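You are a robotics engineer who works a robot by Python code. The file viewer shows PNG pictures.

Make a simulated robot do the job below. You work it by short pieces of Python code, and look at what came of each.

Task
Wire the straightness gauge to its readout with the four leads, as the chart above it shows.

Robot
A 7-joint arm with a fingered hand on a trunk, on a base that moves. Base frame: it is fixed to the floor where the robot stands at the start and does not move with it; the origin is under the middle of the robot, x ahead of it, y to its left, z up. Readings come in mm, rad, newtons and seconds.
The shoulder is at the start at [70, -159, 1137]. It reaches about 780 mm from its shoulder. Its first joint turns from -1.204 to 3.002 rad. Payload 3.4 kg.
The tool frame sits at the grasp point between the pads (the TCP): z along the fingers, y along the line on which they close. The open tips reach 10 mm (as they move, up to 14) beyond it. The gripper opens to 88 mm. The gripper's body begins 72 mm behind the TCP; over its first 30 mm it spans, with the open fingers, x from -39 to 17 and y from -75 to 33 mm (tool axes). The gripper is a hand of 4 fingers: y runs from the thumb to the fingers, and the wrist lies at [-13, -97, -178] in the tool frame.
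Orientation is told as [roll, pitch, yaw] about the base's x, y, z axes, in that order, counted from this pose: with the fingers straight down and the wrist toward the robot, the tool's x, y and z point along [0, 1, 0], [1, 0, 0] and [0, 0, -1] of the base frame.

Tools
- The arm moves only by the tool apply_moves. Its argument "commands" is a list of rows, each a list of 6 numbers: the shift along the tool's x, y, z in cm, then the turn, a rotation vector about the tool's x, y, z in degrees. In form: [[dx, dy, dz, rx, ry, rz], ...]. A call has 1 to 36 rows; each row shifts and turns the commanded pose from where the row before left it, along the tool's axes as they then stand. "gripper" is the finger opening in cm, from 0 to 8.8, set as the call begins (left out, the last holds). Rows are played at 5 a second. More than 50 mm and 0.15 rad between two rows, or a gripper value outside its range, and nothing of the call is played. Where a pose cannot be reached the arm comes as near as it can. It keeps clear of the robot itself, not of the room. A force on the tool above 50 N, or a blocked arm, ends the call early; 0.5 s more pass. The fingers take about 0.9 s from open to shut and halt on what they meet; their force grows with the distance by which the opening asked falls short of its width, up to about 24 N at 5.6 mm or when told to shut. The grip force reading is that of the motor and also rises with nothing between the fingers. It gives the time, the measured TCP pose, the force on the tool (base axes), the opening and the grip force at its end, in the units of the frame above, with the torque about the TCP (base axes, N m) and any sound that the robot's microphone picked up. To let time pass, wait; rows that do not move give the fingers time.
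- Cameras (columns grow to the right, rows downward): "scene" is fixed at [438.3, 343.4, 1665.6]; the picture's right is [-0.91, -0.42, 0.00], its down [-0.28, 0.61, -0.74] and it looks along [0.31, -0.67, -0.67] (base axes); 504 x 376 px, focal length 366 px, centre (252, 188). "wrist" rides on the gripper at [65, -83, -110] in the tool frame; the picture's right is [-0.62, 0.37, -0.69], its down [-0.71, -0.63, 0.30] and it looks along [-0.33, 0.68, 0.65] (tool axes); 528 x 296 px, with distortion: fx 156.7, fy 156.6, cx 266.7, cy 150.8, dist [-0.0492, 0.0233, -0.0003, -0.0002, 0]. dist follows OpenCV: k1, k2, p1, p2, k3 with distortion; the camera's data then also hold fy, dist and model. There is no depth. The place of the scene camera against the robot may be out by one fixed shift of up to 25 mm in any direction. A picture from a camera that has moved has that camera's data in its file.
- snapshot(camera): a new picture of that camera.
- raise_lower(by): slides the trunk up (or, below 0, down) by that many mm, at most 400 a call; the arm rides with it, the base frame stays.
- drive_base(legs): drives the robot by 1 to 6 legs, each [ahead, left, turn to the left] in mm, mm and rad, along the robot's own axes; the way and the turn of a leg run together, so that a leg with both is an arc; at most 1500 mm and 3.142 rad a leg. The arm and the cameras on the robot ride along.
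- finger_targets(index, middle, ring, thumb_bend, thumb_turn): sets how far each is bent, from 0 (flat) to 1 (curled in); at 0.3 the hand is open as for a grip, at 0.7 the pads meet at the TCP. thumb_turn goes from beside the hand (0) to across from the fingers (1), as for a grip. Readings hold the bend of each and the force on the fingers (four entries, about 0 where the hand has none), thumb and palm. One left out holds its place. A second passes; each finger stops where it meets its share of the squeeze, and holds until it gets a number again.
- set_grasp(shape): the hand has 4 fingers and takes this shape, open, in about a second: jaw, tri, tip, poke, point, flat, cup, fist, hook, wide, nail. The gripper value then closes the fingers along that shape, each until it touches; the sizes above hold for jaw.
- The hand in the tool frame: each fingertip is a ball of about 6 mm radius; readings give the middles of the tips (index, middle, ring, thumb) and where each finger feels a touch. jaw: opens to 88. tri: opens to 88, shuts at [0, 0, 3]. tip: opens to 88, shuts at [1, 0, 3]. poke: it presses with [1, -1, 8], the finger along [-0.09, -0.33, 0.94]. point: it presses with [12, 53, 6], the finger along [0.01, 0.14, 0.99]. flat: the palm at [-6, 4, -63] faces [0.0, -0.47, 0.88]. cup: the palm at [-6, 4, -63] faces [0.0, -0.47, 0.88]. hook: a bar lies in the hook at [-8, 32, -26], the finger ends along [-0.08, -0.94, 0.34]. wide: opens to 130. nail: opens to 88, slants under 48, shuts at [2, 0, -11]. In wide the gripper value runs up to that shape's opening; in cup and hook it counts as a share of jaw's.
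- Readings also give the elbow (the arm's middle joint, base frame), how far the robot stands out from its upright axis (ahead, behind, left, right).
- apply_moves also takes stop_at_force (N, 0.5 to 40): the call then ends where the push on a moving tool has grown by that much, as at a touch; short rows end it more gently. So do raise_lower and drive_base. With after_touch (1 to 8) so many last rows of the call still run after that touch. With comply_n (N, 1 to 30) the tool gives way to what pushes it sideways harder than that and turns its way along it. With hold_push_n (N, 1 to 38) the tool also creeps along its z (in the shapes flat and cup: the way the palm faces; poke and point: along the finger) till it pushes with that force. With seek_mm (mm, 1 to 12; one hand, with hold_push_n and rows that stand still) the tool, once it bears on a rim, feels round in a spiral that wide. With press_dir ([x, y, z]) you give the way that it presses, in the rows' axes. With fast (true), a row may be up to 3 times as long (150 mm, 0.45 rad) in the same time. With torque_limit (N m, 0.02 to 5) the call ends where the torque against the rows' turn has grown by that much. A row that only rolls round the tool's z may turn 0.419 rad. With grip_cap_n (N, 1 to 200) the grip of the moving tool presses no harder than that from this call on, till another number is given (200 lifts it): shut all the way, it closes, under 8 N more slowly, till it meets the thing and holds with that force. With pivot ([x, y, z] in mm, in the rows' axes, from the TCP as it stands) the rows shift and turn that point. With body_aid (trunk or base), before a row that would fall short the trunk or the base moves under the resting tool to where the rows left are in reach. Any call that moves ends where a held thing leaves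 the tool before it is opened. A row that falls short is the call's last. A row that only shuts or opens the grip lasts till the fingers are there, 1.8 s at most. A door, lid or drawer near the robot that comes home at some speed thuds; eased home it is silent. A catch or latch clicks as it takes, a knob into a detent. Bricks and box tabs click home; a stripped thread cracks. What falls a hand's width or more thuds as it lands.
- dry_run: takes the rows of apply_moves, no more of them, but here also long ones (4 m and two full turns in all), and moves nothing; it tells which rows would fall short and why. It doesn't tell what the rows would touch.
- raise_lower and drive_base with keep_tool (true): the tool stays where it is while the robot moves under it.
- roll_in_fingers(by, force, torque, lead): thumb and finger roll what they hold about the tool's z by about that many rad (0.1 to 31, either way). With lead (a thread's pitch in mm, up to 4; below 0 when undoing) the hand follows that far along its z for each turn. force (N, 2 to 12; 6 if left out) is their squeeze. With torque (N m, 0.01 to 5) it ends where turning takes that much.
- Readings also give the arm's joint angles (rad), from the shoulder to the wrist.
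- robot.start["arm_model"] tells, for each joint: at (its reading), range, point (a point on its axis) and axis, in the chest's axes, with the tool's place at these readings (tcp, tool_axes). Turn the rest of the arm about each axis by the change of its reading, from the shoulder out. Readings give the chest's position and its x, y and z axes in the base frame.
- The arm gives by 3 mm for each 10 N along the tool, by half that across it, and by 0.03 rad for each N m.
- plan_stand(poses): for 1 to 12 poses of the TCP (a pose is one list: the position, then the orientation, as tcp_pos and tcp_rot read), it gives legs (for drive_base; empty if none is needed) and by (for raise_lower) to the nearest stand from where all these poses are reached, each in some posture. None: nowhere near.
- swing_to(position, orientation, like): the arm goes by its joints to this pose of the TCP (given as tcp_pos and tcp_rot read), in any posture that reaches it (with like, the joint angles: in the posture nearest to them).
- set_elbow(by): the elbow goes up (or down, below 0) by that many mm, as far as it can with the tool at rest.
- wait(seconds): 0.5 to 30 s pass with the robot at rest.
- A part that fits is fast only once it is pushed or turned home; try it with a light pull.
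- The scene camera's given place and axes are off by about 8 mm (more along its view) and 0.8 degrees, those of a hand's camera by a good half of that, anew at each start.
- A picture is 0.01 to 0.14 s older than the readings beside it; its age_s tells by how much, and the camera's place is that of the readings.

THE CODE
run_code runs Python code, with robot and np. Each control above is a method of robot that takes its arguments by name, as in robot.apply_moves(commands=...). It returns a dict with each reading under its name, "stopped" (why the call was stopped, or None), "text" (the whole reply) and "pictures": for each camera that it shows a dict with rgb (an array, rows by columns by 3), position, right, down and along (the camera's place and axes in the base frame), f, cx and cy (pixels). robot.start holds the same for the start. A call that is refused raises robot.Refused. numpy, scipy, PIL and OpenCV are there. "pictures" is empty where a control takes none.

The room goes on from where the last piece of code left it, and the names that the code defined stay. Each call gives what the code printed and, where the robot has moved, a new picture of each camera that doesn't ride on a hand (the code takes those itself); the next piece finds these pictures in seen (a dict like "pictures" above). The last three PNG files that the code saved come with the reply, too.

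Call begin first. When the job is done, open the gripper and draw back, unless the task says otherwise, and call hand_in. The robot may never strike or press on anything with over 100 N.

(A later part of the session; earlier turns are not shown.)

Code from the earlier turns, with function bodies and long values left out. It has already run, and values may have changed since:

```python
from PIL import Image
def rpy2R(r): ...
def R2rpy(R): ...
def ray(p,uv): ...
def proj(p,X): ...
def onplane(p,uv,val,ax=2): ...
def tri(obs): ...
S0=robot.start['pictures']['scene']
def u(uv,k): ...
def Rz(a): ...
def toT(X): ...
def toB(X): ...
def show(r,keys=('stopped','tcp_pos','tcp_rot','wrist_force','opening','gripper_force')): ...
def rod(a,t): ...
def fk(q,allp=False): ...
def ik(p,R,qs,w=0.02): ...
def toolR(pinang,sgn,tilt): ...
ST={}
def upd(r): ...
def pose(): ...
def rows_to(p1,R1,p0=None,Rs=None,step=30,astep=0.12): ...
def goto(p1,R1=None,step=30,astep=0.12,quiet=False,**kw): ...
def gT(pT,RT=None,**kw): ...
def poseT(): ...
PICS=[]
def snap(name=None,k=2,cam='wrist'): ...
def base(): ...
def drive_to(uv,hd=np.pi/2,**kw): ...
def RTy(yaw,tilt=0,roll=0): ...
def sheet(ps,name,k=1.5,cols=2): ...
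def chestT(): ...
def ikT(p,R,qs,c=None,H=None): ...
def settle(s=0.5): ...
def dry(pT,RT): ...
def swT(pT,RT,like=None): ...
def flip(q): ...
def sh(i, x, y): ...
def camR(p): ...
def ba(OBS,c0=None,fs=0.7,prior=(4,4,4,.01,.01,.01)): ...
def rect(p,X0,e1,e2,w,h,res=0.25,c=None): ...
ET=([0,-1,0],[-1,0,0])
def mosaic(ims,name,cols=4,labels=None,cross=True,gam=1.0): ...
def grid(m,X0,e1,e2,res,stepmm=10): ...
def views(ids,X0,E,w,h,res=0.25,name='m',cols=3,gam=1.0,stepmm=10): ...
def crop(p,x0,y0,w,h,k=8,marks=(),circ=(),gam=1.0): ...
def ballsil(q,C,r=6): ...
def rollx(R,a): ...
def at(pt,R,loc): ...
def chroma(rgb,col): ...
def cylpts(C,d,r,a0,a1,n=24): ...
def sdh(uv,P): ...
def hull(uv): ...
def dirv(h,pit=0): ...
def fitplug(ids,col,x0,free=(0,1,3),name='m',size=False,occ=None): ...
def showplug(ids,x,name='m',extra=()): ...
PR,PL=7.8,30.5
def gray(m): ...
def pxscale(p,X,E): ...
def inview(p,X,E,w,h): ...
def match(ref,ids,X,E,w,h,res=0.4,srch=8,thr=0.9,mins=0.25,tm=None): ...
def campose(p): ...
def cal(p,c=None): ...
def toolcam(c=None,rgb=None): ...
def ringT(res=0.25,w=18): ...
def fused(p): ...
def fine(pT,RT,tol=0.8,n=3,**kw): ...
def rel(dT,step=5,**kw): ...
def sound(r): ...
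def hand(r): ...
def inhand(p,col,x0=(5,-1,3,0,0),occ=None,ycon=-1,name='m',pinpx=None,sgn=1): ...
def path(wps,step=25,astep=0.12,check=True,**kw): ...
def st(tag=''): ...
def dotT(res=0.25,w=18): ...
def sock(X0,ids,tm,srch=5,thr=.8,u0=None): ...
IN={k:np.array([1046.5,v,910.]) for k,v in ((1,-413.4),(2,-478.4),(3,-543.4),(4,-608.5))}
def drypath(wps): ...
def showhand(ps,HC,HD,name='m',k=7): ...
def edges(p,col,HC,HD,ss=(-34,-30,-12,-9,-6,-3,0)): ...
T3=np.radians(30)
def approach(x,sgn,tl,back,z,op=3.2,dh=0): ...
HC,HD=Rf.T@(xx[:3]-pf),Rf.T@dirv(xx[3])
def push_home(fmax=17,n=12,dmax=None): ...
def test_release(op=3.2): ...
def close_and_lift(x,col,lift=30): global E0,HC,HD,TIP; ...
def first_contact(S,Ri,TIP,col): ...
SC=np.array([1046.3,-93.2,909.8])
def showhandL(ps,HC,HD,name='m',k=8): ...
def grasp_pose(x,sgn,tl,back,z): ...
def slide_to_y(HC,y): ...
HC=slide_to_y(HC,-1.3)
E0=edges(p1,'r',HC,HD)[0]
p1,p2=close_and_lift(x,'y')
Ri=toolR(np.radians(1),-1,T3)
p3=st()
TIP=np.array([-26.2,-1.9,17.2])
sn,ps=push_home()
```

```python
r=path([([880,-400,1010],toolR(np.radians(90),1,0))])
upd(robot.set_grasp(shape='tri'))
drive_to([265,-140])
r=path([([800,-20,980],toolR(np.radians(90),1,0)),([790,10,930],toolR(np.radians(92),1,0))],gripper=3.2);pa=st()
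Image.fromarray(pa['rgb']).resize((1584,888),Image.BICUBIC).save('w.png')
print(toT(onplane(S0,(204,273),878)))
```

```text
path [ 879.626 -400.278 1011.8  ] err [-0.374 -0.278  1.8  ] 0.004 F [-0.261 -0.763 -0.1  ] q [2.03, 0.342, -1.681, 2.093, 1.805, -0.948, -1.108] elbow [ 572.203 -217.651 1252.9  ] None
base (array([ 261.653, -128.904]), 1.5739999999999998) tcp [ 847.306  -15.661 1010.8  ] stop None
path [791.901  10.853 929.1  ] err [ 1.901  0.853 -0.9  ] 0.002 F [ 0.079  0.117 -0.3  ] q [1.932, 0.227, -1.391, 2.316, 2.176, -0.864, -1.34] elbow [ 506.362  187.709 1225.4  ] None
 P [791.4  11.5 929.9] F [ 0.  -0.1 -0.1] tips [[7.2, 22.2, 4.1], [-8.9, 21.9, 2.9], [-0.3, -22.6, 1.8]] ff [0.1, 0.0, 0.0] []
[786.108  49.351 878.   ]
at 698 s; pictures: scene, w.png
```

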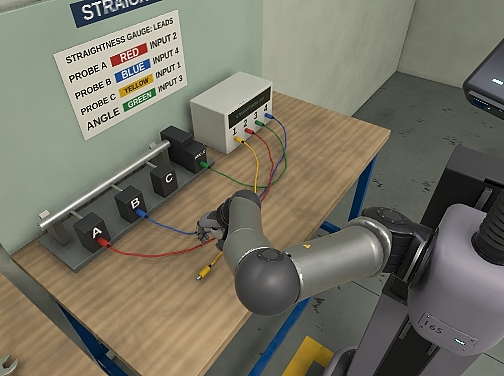

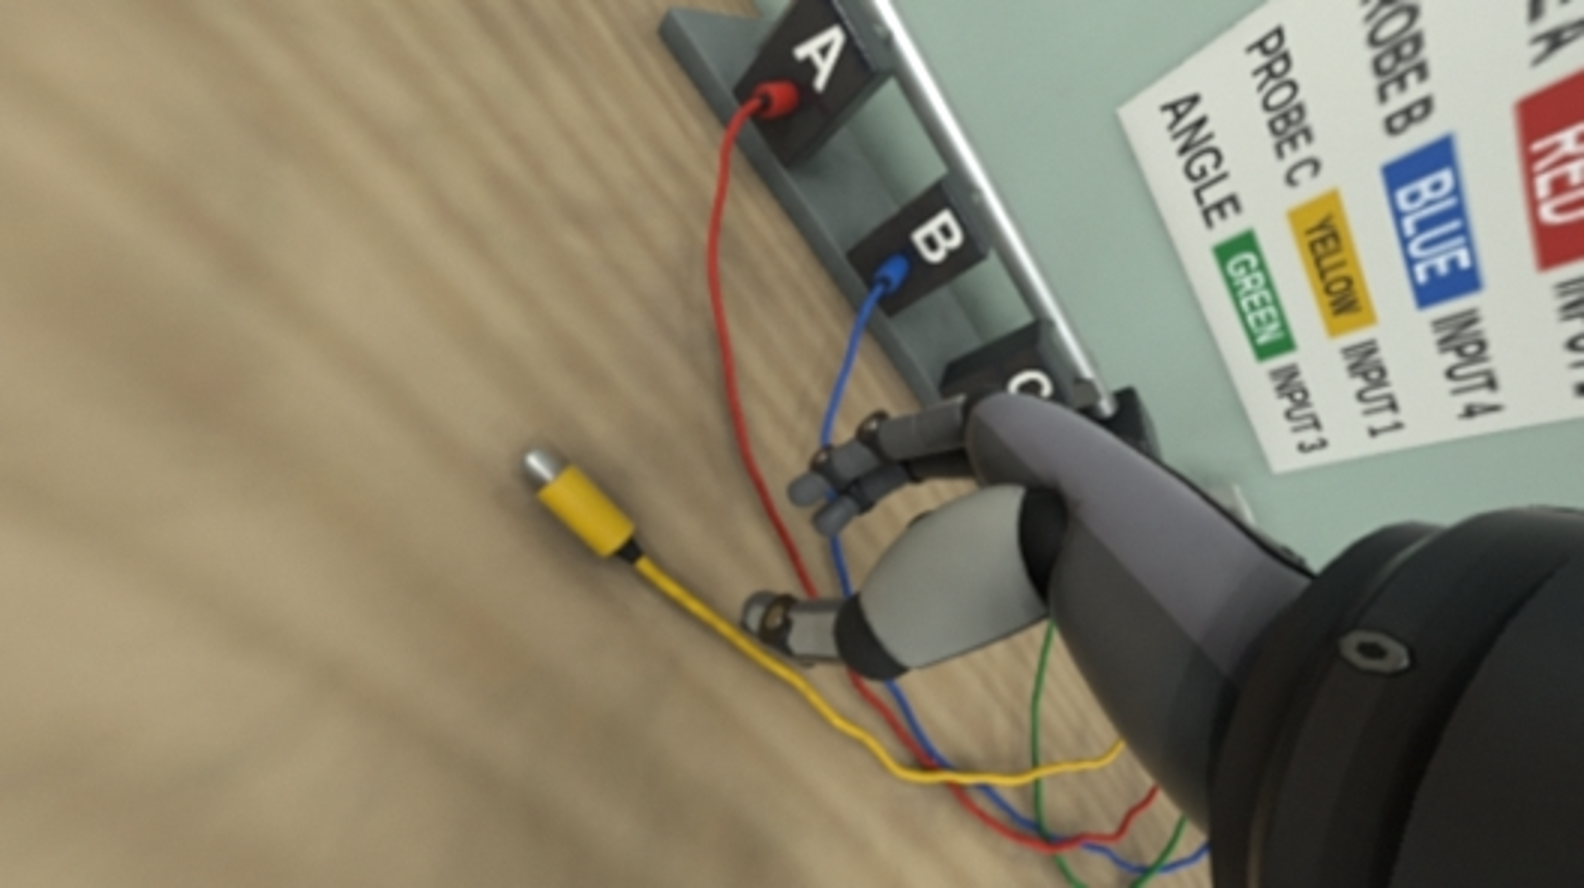

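```python
g=toT(onplane(cal(pa),u((587,511),3),868.3))
x=fitplug([pa['id']],'y',[*g,np.radians(92)],free=(0,1,3),name='m1')
pg,Rg=grasp_pose(x,1,0,1.5,871.6)
drypath([(pg+[0,0,40],Rg),(pg,Rg),(pg+[0,0,45],Rg)])
r=path([(pg+[0,0,40],Rg)],step=15);pc=st()
x=fitplug([pa['id'],pc['id']],'y',x[:4],free=(0,1,3),name=None)
pg,Rg=grasp_pose(x,1,0,1.5,871.6)
gT(pg+[0,0,2],Rg,step=4,stop_at_force=3);p0=fine(pg,Rg)
x0=fitplug([p0['id']],'y',x[:4],free=(0,1,3));pf,Rf=fused(p0);c0=Rf.T@(x0[:3]-pf);print(c0,Rf.T@dirv(x0[3]),toT(ST['mean force']))
```

```text
plug [779.926  60.372 868.3     1.573   0.      7.8    30.5  ] heading deg 90.1 rms 0.058
3 every row is in reach
path [778.904  59.371 911.9  ] err [-3.025  0.494  0.3  ] 0.003 F [0.102 0.529 0.5  ] q [1.909, 0.091, -1.267, 2.293, 2.196, -0.719, -1.183] elbow [ 471.138  200.894 1221.   ] None
 P [777.7  59.2 910.5] F [-0.  -0.1  0.1] tips [[7.2, 22.2, 4.1], [-8.9, 21.9, 2.9], [-0.3, -22.6, 1.8]] ff [0.0, 0.1, 0.0] []
plug [779.504  60.354 868.3     1.571   0.      7.8    30.5  ] heading deg 90.0 rms 0.080
goto: T [783.263  57.358 875.   ] err [ 1.758 -1.497  1.4  ] rot 0.005 F [-0.159 -0.234  0.2  ] stop None
fine [782.682  58.054 871.707] err [ 1.178 -0.802  0.107] 0.005 pic 275
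plug [779.769  60.264 868.3     1.585   0.      7.8    30.5  ] heading deg 90.8 rms 0.093
[ 2.209 -2.906  3.414] [ 1.    -0.017 -0.001] [-0.232 -0.014 -0.38 ]
at 705 s; pictures: scene, m1.png, m.png
```

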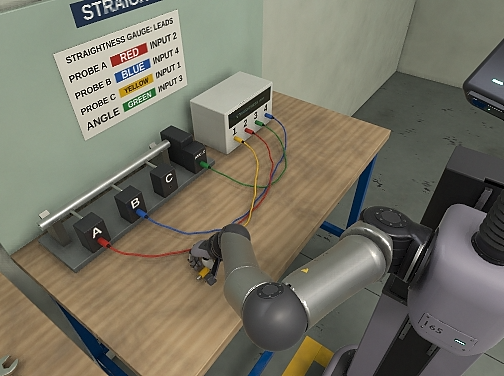

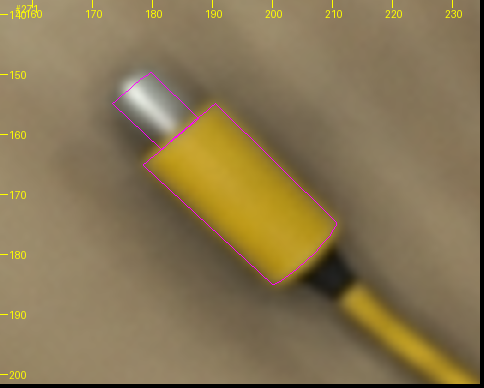

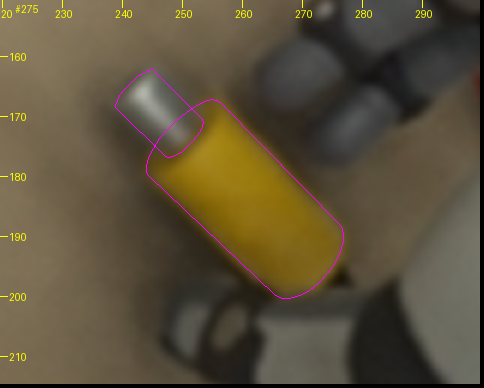

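```python
rel([-1.2,0.8,0],step=1);p0=st()
p1,p2=close_and_lift(x0,'y',lift=45)
showhandL([p0,p1,p2],HC,HD)
```

```text
rel [781.688  59.194 871.   ] F [0.453 0.291 0.1  ] None []
 P [781.4  58.9 871.1] F [ 0.1 -0.1 -0.2] tips [[7.2, 22.2, 4.1], [-8.9, 21.9, 2.9], [-0.3, -22.6, 1.8]] ff [0.0, 0.1, 0.0] []
open 9.3 gf 14.0 ff [7.4, 5.8, 0.0, 0.1, 13.0, 0.2] tips [[7.9, 6.7, 3.8], [-7.4, 10.7, 3.3], [-21.8, -6.7, -52.5], [0.0, -13.8, 2.0]] F [1.243 0.952 0.2  ] None
[[8.2, 4.7, 4.7], [-8.1, 6.2, 2.6], None, [-0.3, -10.9, 2.7]]
 P [781.5  58.8 871.1] F [-0.1 -0.3 -0.2] tips [[7.9, 6.7, 3.8], [-7.4, 10.7, 3.3], [0.0, -13.8, 2.0]] ff [7.5, 5.7, 13.0] []
plug [777.06   59.894 868.3     1.653   0.      7.8    30.5  ] heading deg 94.7 rms 0.065
fit [ 1.054 -4.421  2.819] [ 0.996 -0.084 -0.001] [27.46  -6.652  2.786] prior centre [ 1.429 -1.713  2.811]
rel [780.785  59.122 917.1  ] F [-0.317 -0.468 -0.1  ] None []
 P [781.1  59.1 916.1] F [ 0.2 -0.5 -0.4] tips [[7.9, 6.7, 3.8], [-6.5, 8.5, 3.4], [0.6, -14.1, 1.5]] ff [7.5, 5.4, 12.4] []
[[-13.   -13.     1.3    0.1   -1.45  -2.9   -5.05]
 [ 12.95   8.     9.05   8.7    8.6    8.75   9.05]] 
 [[ 0.    0.    0.25  0.15  0.75  0.3   0.85]
 [ 0.    0.75 -0.65 -0.55 -0.45 -0.5  -0.9 ]]
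at 712 s; pictures: scene, m.png
```

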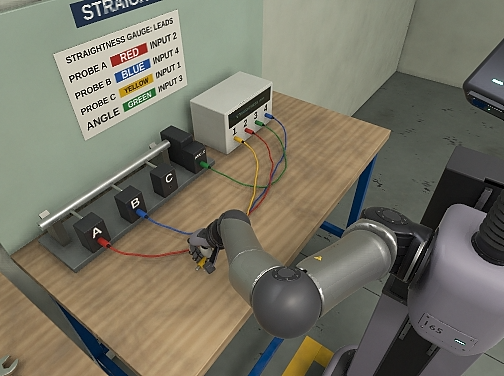

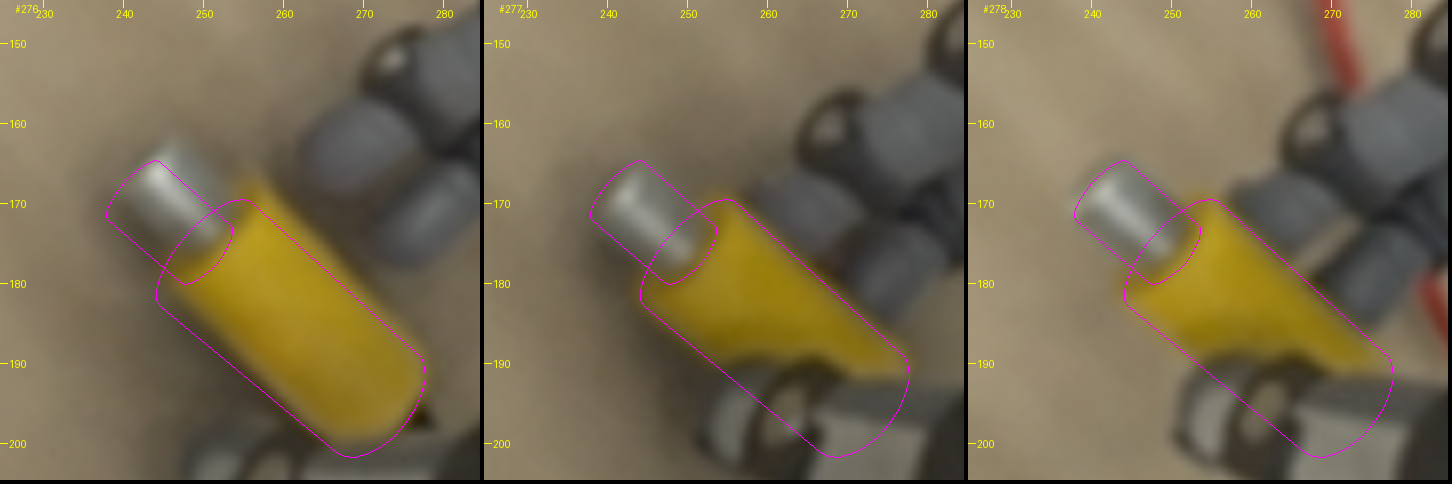

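```python
TIP=np.array([27.2,-5.8,3.8]);Ri=toolR(np.radians(-4.5),1,0)
r=path([([830,10,945],toolR(np.radians(60),1,0)),([880,-60,945],toolR(np.radians(25),1,0))],step=12)
r=drive_to([335,-90],keep_tool=True);print(r['joint angles'])
drypath([(at(SC-[70,0,-4],Ri,TIP),Ri),(at(SC+[13,0,0],Ri,TIP),Ri)])
r=path([(at(SC-[75,0,-5],Ri,TIP),Ri)],step=12)
p3=st();Image.fromarray(p3['rgb']).resize((1584,888),Image.BICUBIC).save('w.png')
showhandL([p1,p2,p3],HC,HD)
```

```text
path [880.211 -61.267 944.8  ] err [ 0.211 -1.267 -0.2  ] 0.005 F [-0.287  0.963  0.1  ] q [1.702, 0.497, -1.497, 1.719, 1.087, -0.873, 0.668] elbow [ 576.98   168.398 1165.3  ] None
base (array([331.87, -93.71]), 1.571) tcp [879.229 -61.456 943.9  ] stop None
[1.791, 0.379, -1.487, 2.08, 1.225, -0.716, 0.4]
5 every row is in reach
path [943.377 -96.369 917.6  ] err [-0.352  0.479 -1.   ] 0.006 F [ 0.37  -0.336 -0.7  ] q [1.555, 0.723, -1.443, 1.548, 1.007, -1.112, 1.114] elbow [ 695.032  166.662 1135.2  ] None
 P [943.1 -97.2 918.4] F [ 0.1 -0.3 -0.3] tips [[7.4, 8.1, 2.8], [-7.0, 9.8, 3.1], [-1.6, -14.0, 1.0]] ff [7.7, 5.2, 12.5] []
at 721 s; pictures: scene, w.png, m.png
```

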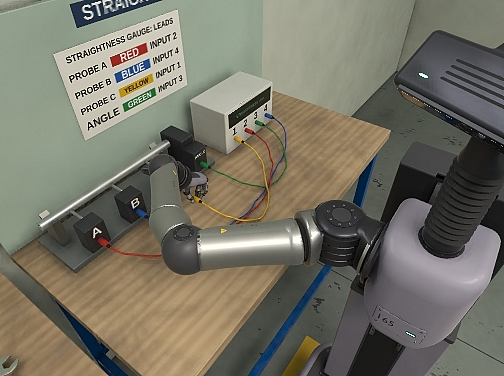

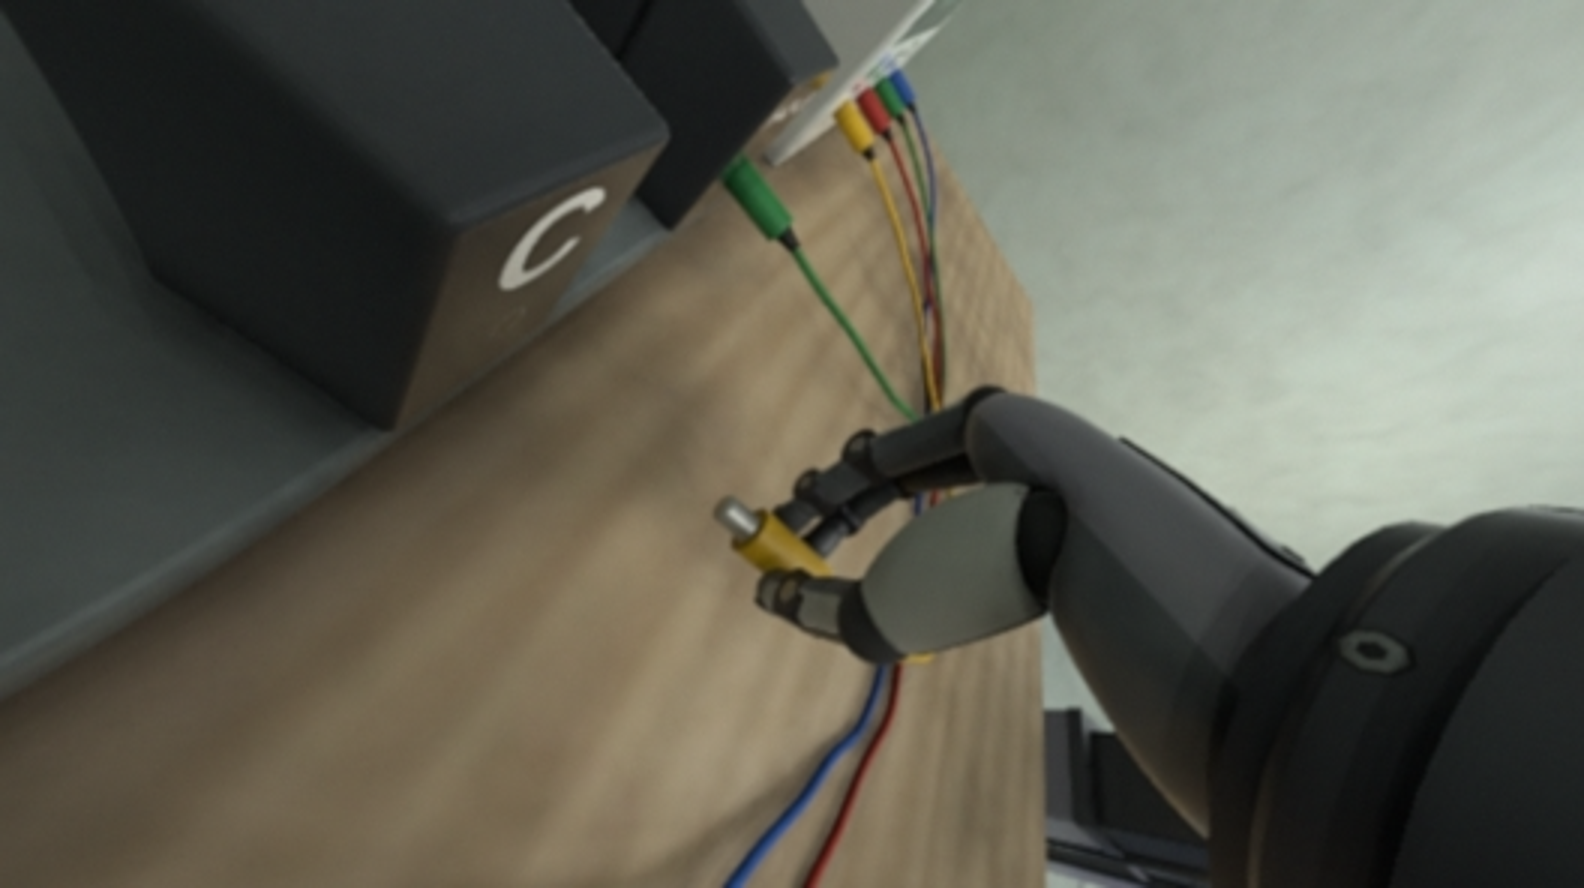

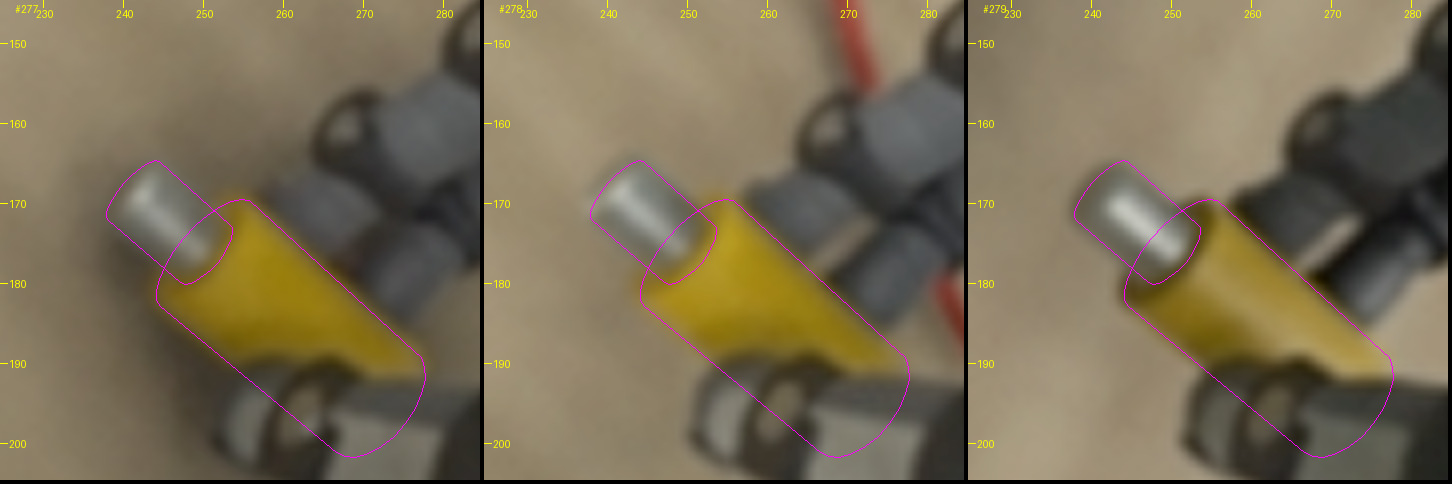

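```python
TIP=np.array([27.2,-6.0,3.8])
first_contact(SC,Ri,TIP,'y')
```

```text
path [1000.092  -96.867  915.2  ] err [-0.621  0.18   1.6  ] 0.008 F [-0.393 -0.076 -0.1  ] q [1.459, 0.909, -1.417, 1.189, 1.007, -1.232, 1.253] elbow [ 726.963  124.534 1123.4  ] None
fine [1011.568  -97.08   913.707] err [-0.145 -0.033  0.107] 0.008 pic 282
[1.438, 0.951, -1.403, 1.098, 0.986, -1.257, 1.297] face at [1018.713  -97.047  913.6  ]
rel [1019.656  -95.345  913.2  ] F [-0.884 -0.17  -0.3  ] stopped in row 10: the force on the tool changed by as much as was asked; the commanded pose now lies on the r []
 P [1019.   -95.7  913. ] F [ 0.2 -0.4  0.4] tips [[8.8, 8.0, 4.5], [-6.5, 8.8, 2.4], [1.0, -14.1, 3.4]] ff [8.5, 4.9, 13.0] []
rel [1019.97   -95.386  913.5  ] F [-1.549  0.11   0.4  ] None []
 P [1019.4  -95.9  913.3] F [-2.8 -0.2  0.2] tips [[8.8, 8.0, 4.5], [-6.5, 8.8, 2.4], [1.0, -14.1, 3.4]] ff [8.3, 5.1, 13.3] []
rel [1020.906  -96.021  914.1  ] F [-3.297 -0.329 -0.8  ] None []
 P [1020.4  -96.   913.8] F [-4.  -0.6 -0. ] tips [[8.8, 8.0, 4.5], [-7.5, 9.8, 4.0], [1.0, -14.4, 2.5]] ff [8.8, 5.0, 12.8] []
rel [1021.669  -96.281  913.9  ] F [-3.014  0.846  0.6  ] None []
 P [1021.7  -95.8  913.5] F [-3.9  0.6  0. ] tips [[8.8, 8.0, 4.5], [-8.5, 10.4, 3.1], [1.0, -14.4, 2.5]] ff [8.1, 5.7, 13.7] []
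depth [ 3.02   1.319 -0.004]
at 735 s; pictures: scene, m.png
```

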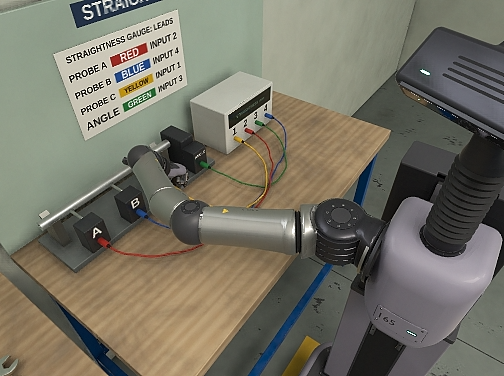

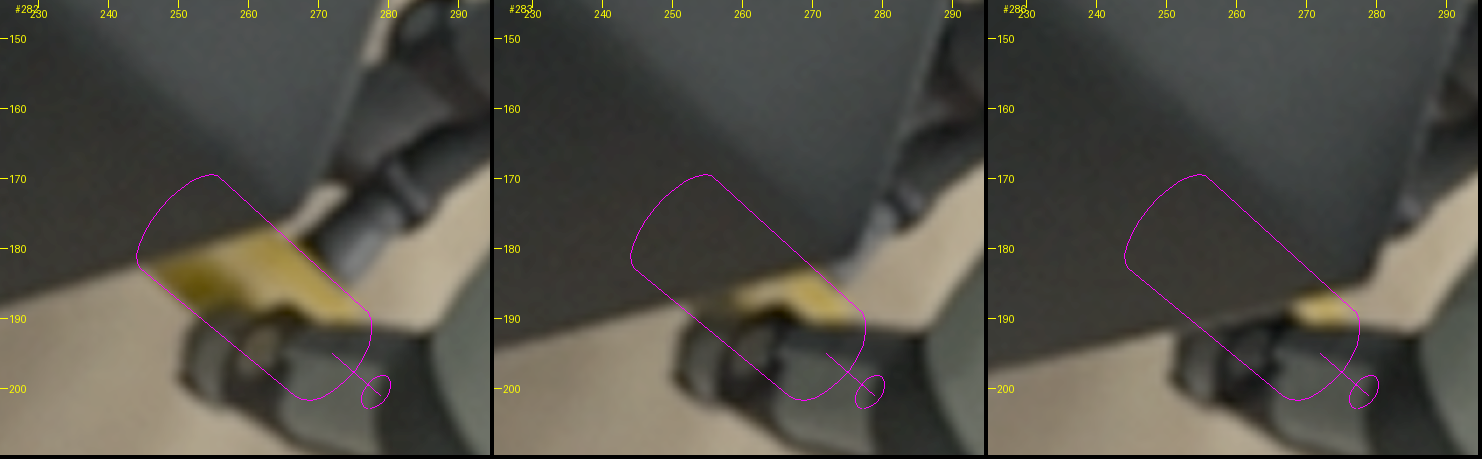

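```python
sn,ps=push_home()
if sn:
    test_release(3.4)
    r=path([([985,-125,970],toolR(np.radians(55),1,np.radians(10)))],step=15);p=st();Image.fromarray(p['rgb']).resize((1584,888),Image.BICUBIC).save('w.png')
    showplug([p['id']],[1031,-93.2,910,0,0,PR,PL])
```

```text
rel [1022.772  -95.662  914.4  ] F [-5.628  0.14  -0.2  ] None []
 P [1023.2  -96.1  914.2] F [-5.1  0.3 -0.2] tips [[8.8, 8.0, 4.5], [-8.5, 10.4, 3.1], [-0.3, -14.0, 2.1]] ff [7.8, 5.9, 13.6] []
rel [1024.649  -96.421  914.   ] F [-6.496 -0.638  0.9  ] None []
 P [1024.5  -96.8  914.1] F [-6.8  0.7  0.4] tips [[7.1, 8.0, 4.5], [-8.5, 10.4, 3.1], [-0.3, -14.0, 2.1]] ff [8.0, 5.6, 13.7] []
rel [1024.596  -95.617  914.   ] F [-8.672 -0.446  0.8  ] None []
 P [1024.7  -96.6  914.3] F [-8.   0.   0.5] tips [[7.1, 8.0, 4.5], [-8.5, 10.4, 3.1], [-0.3, -14.0, 2.1]] ff [8.1, 5.8, 13.5] []
rel [1024.989  -95.541  913.7  ] F [-9.529  0.306  0.7  ] None []
 P [1025.6  -96.3  914.8] F [-9.2 -0.4  0.4] tips [[6.8, 7.7, 2.6], [-6.6, 9.7, 2.8], [0.6, -14.6, 2.1]] ff [7.9, 6.5, 13.9] []
rel [1024.861  -96.991  915.5  ] F [-11.338  -0.348   1.3  ] None []
 P [1025.   -96.5  914.2] F [-11.5  -0.2   0.5] tips [[7.8, 8.2, 2.4], [-6.6, 9.7, 2.8], [0.6, -14.6, 2.1]] ff [8.0, 6.2, 13.8] []
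rel [1028.789  -96.236  916.   ] F [-10.613  -0.412  -0.4  ] None ['heard: snap']
 P [1028.7  -96.1  915.5] F [-9.  -0.7  0.2] tips [[7.8, 8.2, 2.4], [-7.8, 9.2, 2.9], [0.6, -14.6, 2.1]] ff [8.1, 6.3, 13.7] []
snap True touch [[7.8, 5.3, 3.4], [-7.9, 6.4, 3.3], None, [0.0, -10.3, 3.7]] [8.1, 6.3, 0.1, 0.0, 13.7, 0.0]
rel [1030.481  -95.503  915.7  ] F [-10.387  -1.59    0.7  ] None []
seat P [1030.3  -95.9  915.4] F [-9.8 -0.9  0.8] tips [[7.8, 8.2, 2.4], [-7.8, 9.2, 2.9], [0.6, -14.6, 2.1]] ff [8.3, 6.1, 13.5] []
rel [1029.386  -95.103  913.7  ] F [-4.321 -0.831  0.8  ] None []
 P [1028.9  -95.7  914.3] F [-4.5 -0.6  0.2] tips [[7.8, 8.2, 2.4], [-7.8, 9.2, 2.9], [1.3, -13.9, 1.4]] ff [8.0, 6.2, 13.1] []
rel [1028.857  -95.001  913.5  ] F [-1.786 -0.242  2.2  ] None []
 P [1028.6  -96.4  914.2] F [-1.5 -0.4  1.8] tips [[8.5, 7.8, 2.5], [-7.8, 9.2, 2.9], [1.3, -13.9, 1.4]] ff [8.0, 6.1, 13.7] []
rel [1029.537  -95.888  914.   ] F [-0.31   0.551  0.4  ] None []
 P [1028.5  -96.3  914.4] F [0.  0.2 0.6] tips [[7.7, 8.2, 3.0], [-7.8, 9.2, 2.9], [1.3, -13.9, 1.4]] ff [7.5, 5.9, 13.0] []
rel [1029.087  -95.669  914.   ] F [ 2.606 -0.313  0.4  ] None []
 P [1027.6  -95.3  914.5] F [ 2.6 -0.4  0.5] tips [[8.0, 8.6, 3.9], [-6.9, 10.4, 2.6], [1.3, -13.9, 1.4]] ff [7.7, 5.5, 12.4] []
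rel [1029.284  -95.632  913.8  ] F [ 0.427 -0.631  2.   ] None []
neutral P [1028.9  -96.3  913.9] F [ 0.3 -1.2  2.3] tips [[8.0, 8.6, 3.9], [-6.9, 10.4, 2.6], [1.3, -13.9, 1.4]] ff [8.6, 5.8, 12.7] []
open 34.5 gf 0.1 ff [0.0, 0.0, 0.1, 0.1, 0.0, 0.1] tips [[6.4, 23.0, 3.0], [-6.7, 23.2, 2.8], [-20.3, -5.9, -45.4], [0.3, -24.0, 2.3]] F [ 0.215 -0.06  -0.7  ] None
[]
rel [1024.037  -94.298  920.3  ] F [ 0.397  0.585 -0.3  ] None []
rel [1014.486  -94.404  964.7  ] F [ 0.687  0.132 -0.9  ] None []
held True
path [ 982.525 -125.194  969.8  ] err [-2.475 -0.194 -0.2  ] 0.004 F [ 0.551  0.31  -0.1  ] q [2.117, 0.812, -1.698, 1.833, 1.862, -0.747, -0.717] elbow [ 709.963  122.385 1237.3  ] None
 P [ 982.4 -124.8  969.6] F [-0.3 -0.2  0.3] tips [[6.4, 23.0, 3.0], [-6.7, 23.2, 2.8], [0.3, -24.0, 2.3]] ff [0.0, 0.1, 0.1] []
at 760 s; pictures: scene, w.png, m.png
```

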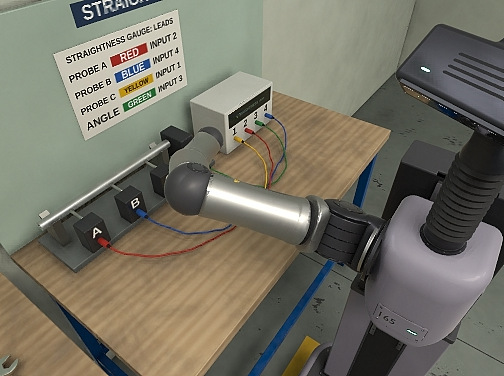

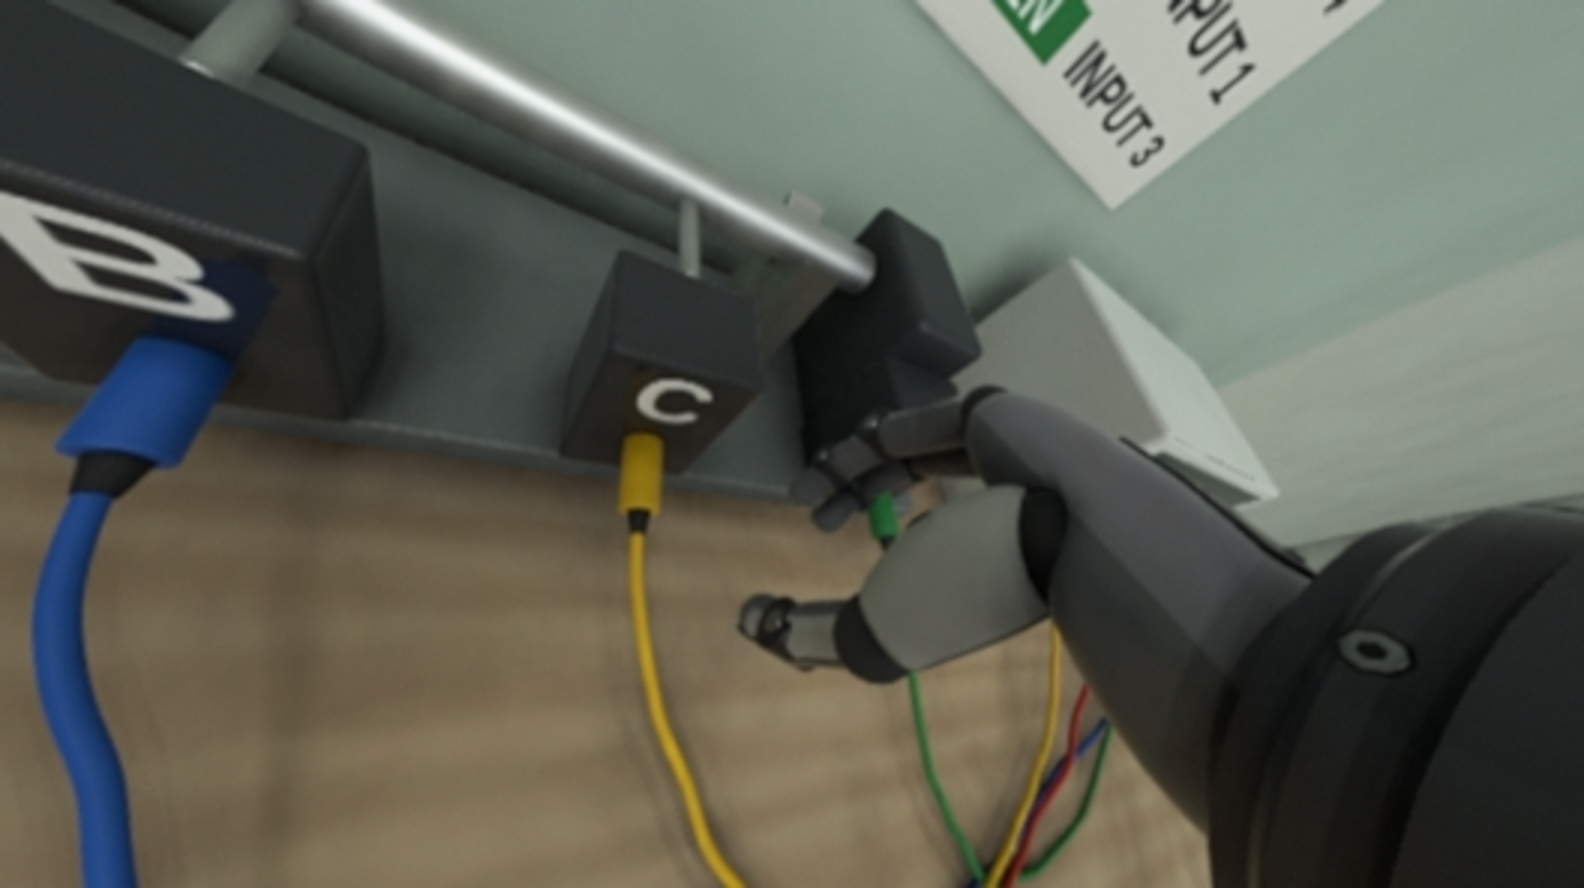

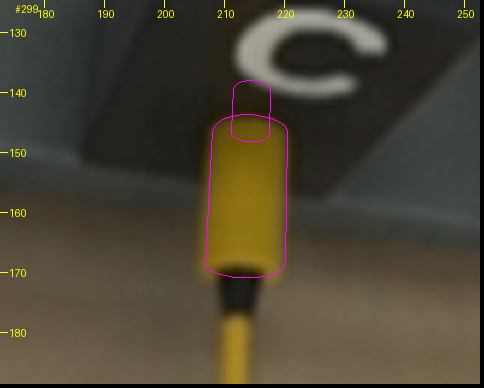

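```python
Rv=toolR(np.radians(25),1,np.radians(10));V={}
for k,v in (('A',166.5),('B',36.4),('C',-93.2),('N',-233.2)):
    r=path([([980,v-45,985],Rv)],step=25);V[k]=(st()['id'],v)
r=path([([930,-280,1000],toolR(np.radians(60),1,0))])
drive_to([325,-470])
for k,v in ((1,-413.4),(2,-478.4),(3,-543.4),(4,-608.6)):
    r=path([([975,v-45,985],Rv)],step=25);V[k]=(st()['id'],v)
ims=[grid(rect(PICS[i],[1030,v,910],*ET,70,80,0.2),[1030,v,910],*ET,0.2) for k,(i,v) in V.items()]
mosaic(ims,'m',4,['       %s'%k for k in V],cross=False,gam=.8)
```

```text
path [977.828 120.032 983.8  ] err [-2.172 -1.468 -1.2  ] 0.010 F [-0.959  0.223  0.3  ] q [1.604, 0.323, -1.606, 1.485, 1.089, -1.086, 1.056] elbow [ 606.307  232.999 1147.6  ] None
 P [978.1 119.9 983.7] F [ 0.   0.1 -0.4] tips [[6.4, 23.0, 3.0], [-6.7, 23.2, 2.8], [0.3, -24.0, 2.3]] ff [0.0, 0.1, 0.1] []
path [981.98   -7.988 984.7  ] err [ 1.98   0.612 -0.3  ] 0.007 F [-0.786 -0.151 -0.1  ] q [1.738, 0.483, -1.583, 1.712, 1.201, -0.857, 0.674] elbow [ 646.029  204.896 1181.5  ] None
 P [981.3  -8.8 984.6] F [ 0.4 -0.2  0. ] tips [[6.4, 23.0, 3.0], [-6.7, 23.2, 2.8], [0.3, -24.0, 2.3]] ff [0.0, 0.1, 0.0] []
path [ 978.635 -136.737  984.5  ] err [-1.365  1.463 -0.5  ] 0.003 F [ 0.982  0.189 -0.7  ] q [1.927, 0.752, -1.677, 1.756, 1.361, -0.721, 0.255] elbow [ 702.65   146.641 1202.6  ] None
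 P [ 978.9 -137.   984.9] F [0.1 0.5 0.2] tips [[6.4, 23.0, 3.0], [-6.7, 23.2, 2.8], [0.3, -24.0, 2.3]] ff [0.1, 0.1, 0.1] []
path [ 979.54  -279.638  986.6  ] err [-0.46  -1.438  1.6  ] 0.007 F [ 0.272 -0.355  0.2  ] q [2.131, 1.15, -1.953, 1.553, 1.571, -0.803, -0.079] elbow [ 756.171   45.733 1191.   ] None
 P [ 979.6 -280.   986. ] F [ 0.1 -0.5  0.3] tips [[6.4, 23.0, 3.0], [-6.7, 23.2, 2.8], [0.3, -24.0, 2.3]] ff [0.0, 0.0, 0.1] []
path [ 931.825 -279.343  999.3  ] err [ 1.825  0.657 -0.7  ] 0.004 F [-0.623  0.593 -0.3  ] q [2.215, 1.15, -2.101, 1.738, 1.885, -1.066, -1.019] elbow [ 755.604   38.088 1202.9  ] None
base (array([ 322.606, -468.606]), 1.567) tcp [ 925.855 -654.421  998.8  ] stop None
path [ 973.952 -459.734  986.1  ] err [-1.048 -1.334  1.1  ] 0.006 F [ 0.51  -0.004 -0.2  ] q [1.819, 0.632, -1.635, 1.749, 1.3, -0.796, 0.426] elbow [ 671.094 -200.771 1191.3  ] None
 P [ 974.  -460.1  986.8] F [ 0.4 -0.1 -0.1] tips [[6.4, 23.0, 3.0], [-6.7, 23.2, 2.8], [0.3, -24.0, 2.3]] ff [0.1, 0.0, 0.0] []
path [ 975.72  -522.937  984.   ] err [ 0.72   0.463 -1.   ] 0.004 F [ 0.468 -0.317 -0.2  ] q [1.904, 0.787, -1.686, 1.728, 1.389, -0.745, 0.232] elbow [ 700.196 -235.602 1200.5  ] None
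 P [ 975.8 -523.1  984.4] F [ 0.1 -0.   0. ] tips [[6.4, 23.0, 3.0], [-6.7, 23.2, 2.8], [0.3, -24.0, 2.3]] ff [0.0, 0.0, 0.0] []
path [ 975.336 -588.184  984.9  ] err [ 0.336  0.216 -0.1  ] 0.006 F [-0.132  0.687  0.6  ] q [2.012, 0.956, -1.789, 1.667, 1.484, -0.747, 0.054] elbow [ 727.508 -279.127 1199.9  ] None
 P [ 974.7 -588.5  984.9] F [-0.3  0.1 -0.3] tips [[6.4, 23.0, 3.0], [-6.7, 23.2, 2.8], [0.3, -24.0, 2.3]] ff [0.1, 0.1, 0.1] []
path [ 974.302 -653.759  984.5  ] err [-0.698 -0.159 -0.5  ] 0.009 F [-0.117  0.079 -1.1  ] q [2.056, 1.157, -1.904, 1.55, 1.592, -0.819, -0.051] elbow [ 750.317 -326.777 1186.2  ] None
 P [ 974.2 -653.7  983.8] F [-0.3 -0.1 -0. ] tips [[6.4, 23.0, 3.0], [-6.7, 23.2, 2.8], [0.3, -24.0, 2.3]] ff [0.0, 0.0, 0.0] []
at 783 s; pictures: scene, m.png
```

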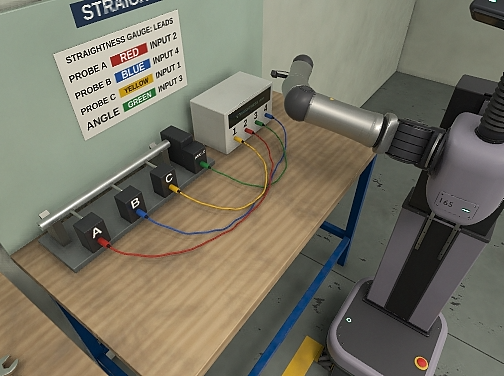

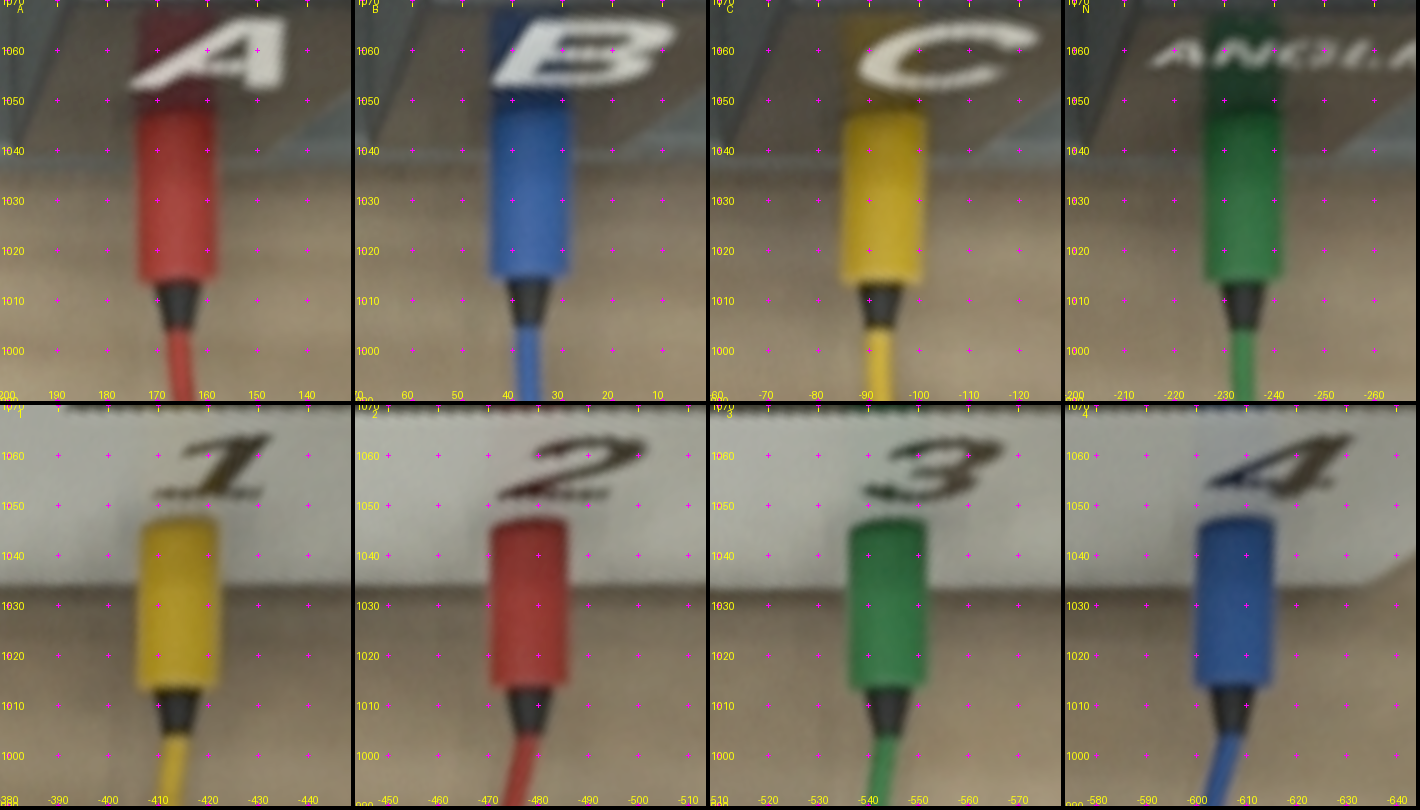

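```python
r=path([([880,-560,1080],toolR(np.radians(85),1,0))],gripper=8.8)
drive_to([40,-480]);settle(2)
s=snap(cam='scene')
a=Image.fromarray(S0['rgb']).crop((20,0,400,350)).resize((760,700),Image.LANCZOS);b=Image.fromarray(s['rgb']).crop((20,0,400,350)).resize((760,700),Image.LANCZOS)
S=Image.new('RGB',(1524,700));S.paste(a,(0,0));S.paste(b,(764,0));S.save('cmp.png');print(poseT()[0],ST['opening'])
```

```text
path [ 880.783 -559.322 1083.9  ] err [0.783 0.678 3.9  ] 0.007 F [ 0.291 -0.453  0.1  ] q [2.155, 0.888, -2.257, 1.976, 1.787, -1.47, -1.363] elbow [ 715.35  -278.919 1241.4  ] None
base (array([  46.523, -479.645]), 1.5699999999999998) tcp [ 603.926 -571.63  1083.3  ] stop None
[ 602.32  -571.226 1083.1  ] 83.5
at 789 s; pictures: scene, cmp.png
```

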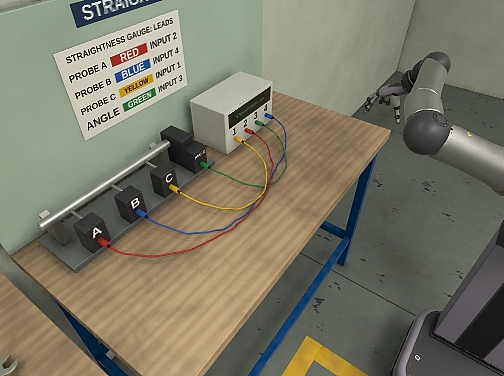

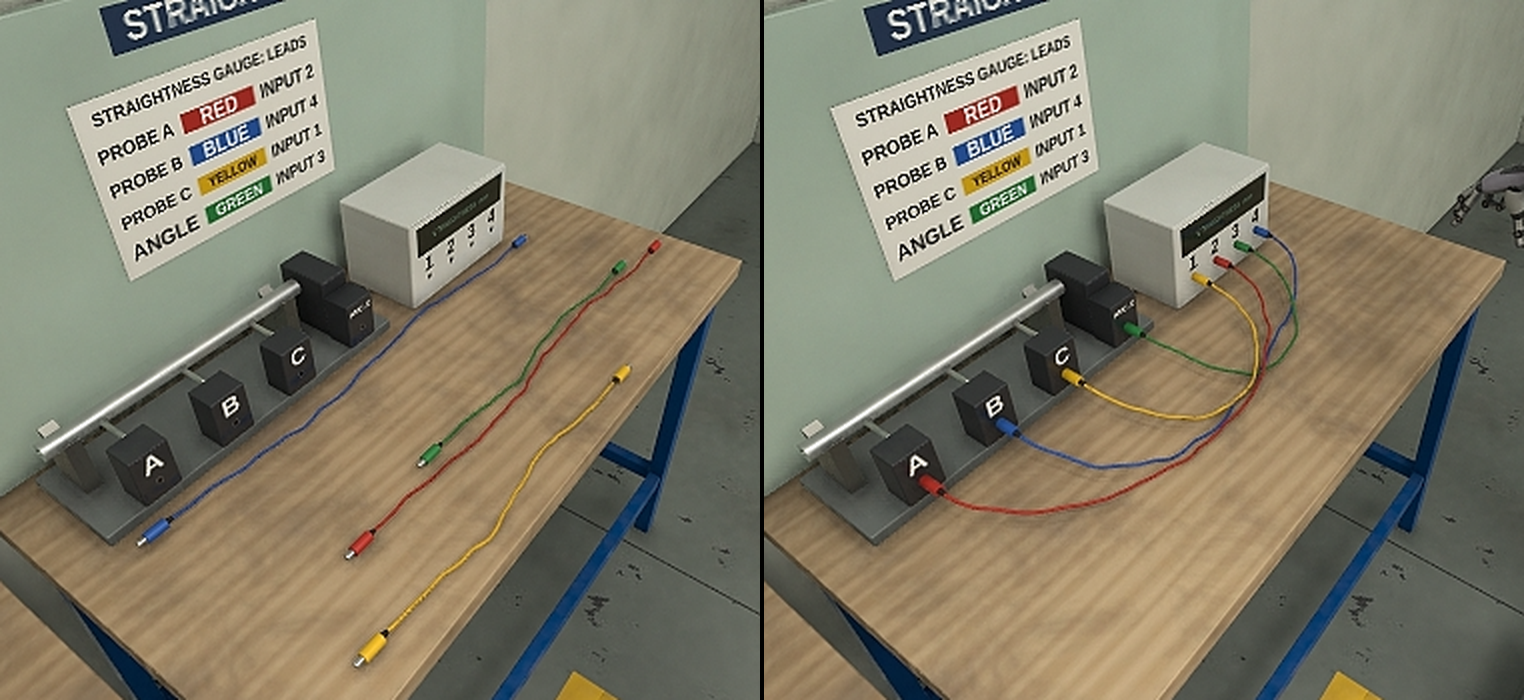

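Request:
hand_in()

```text
Handed in.
```

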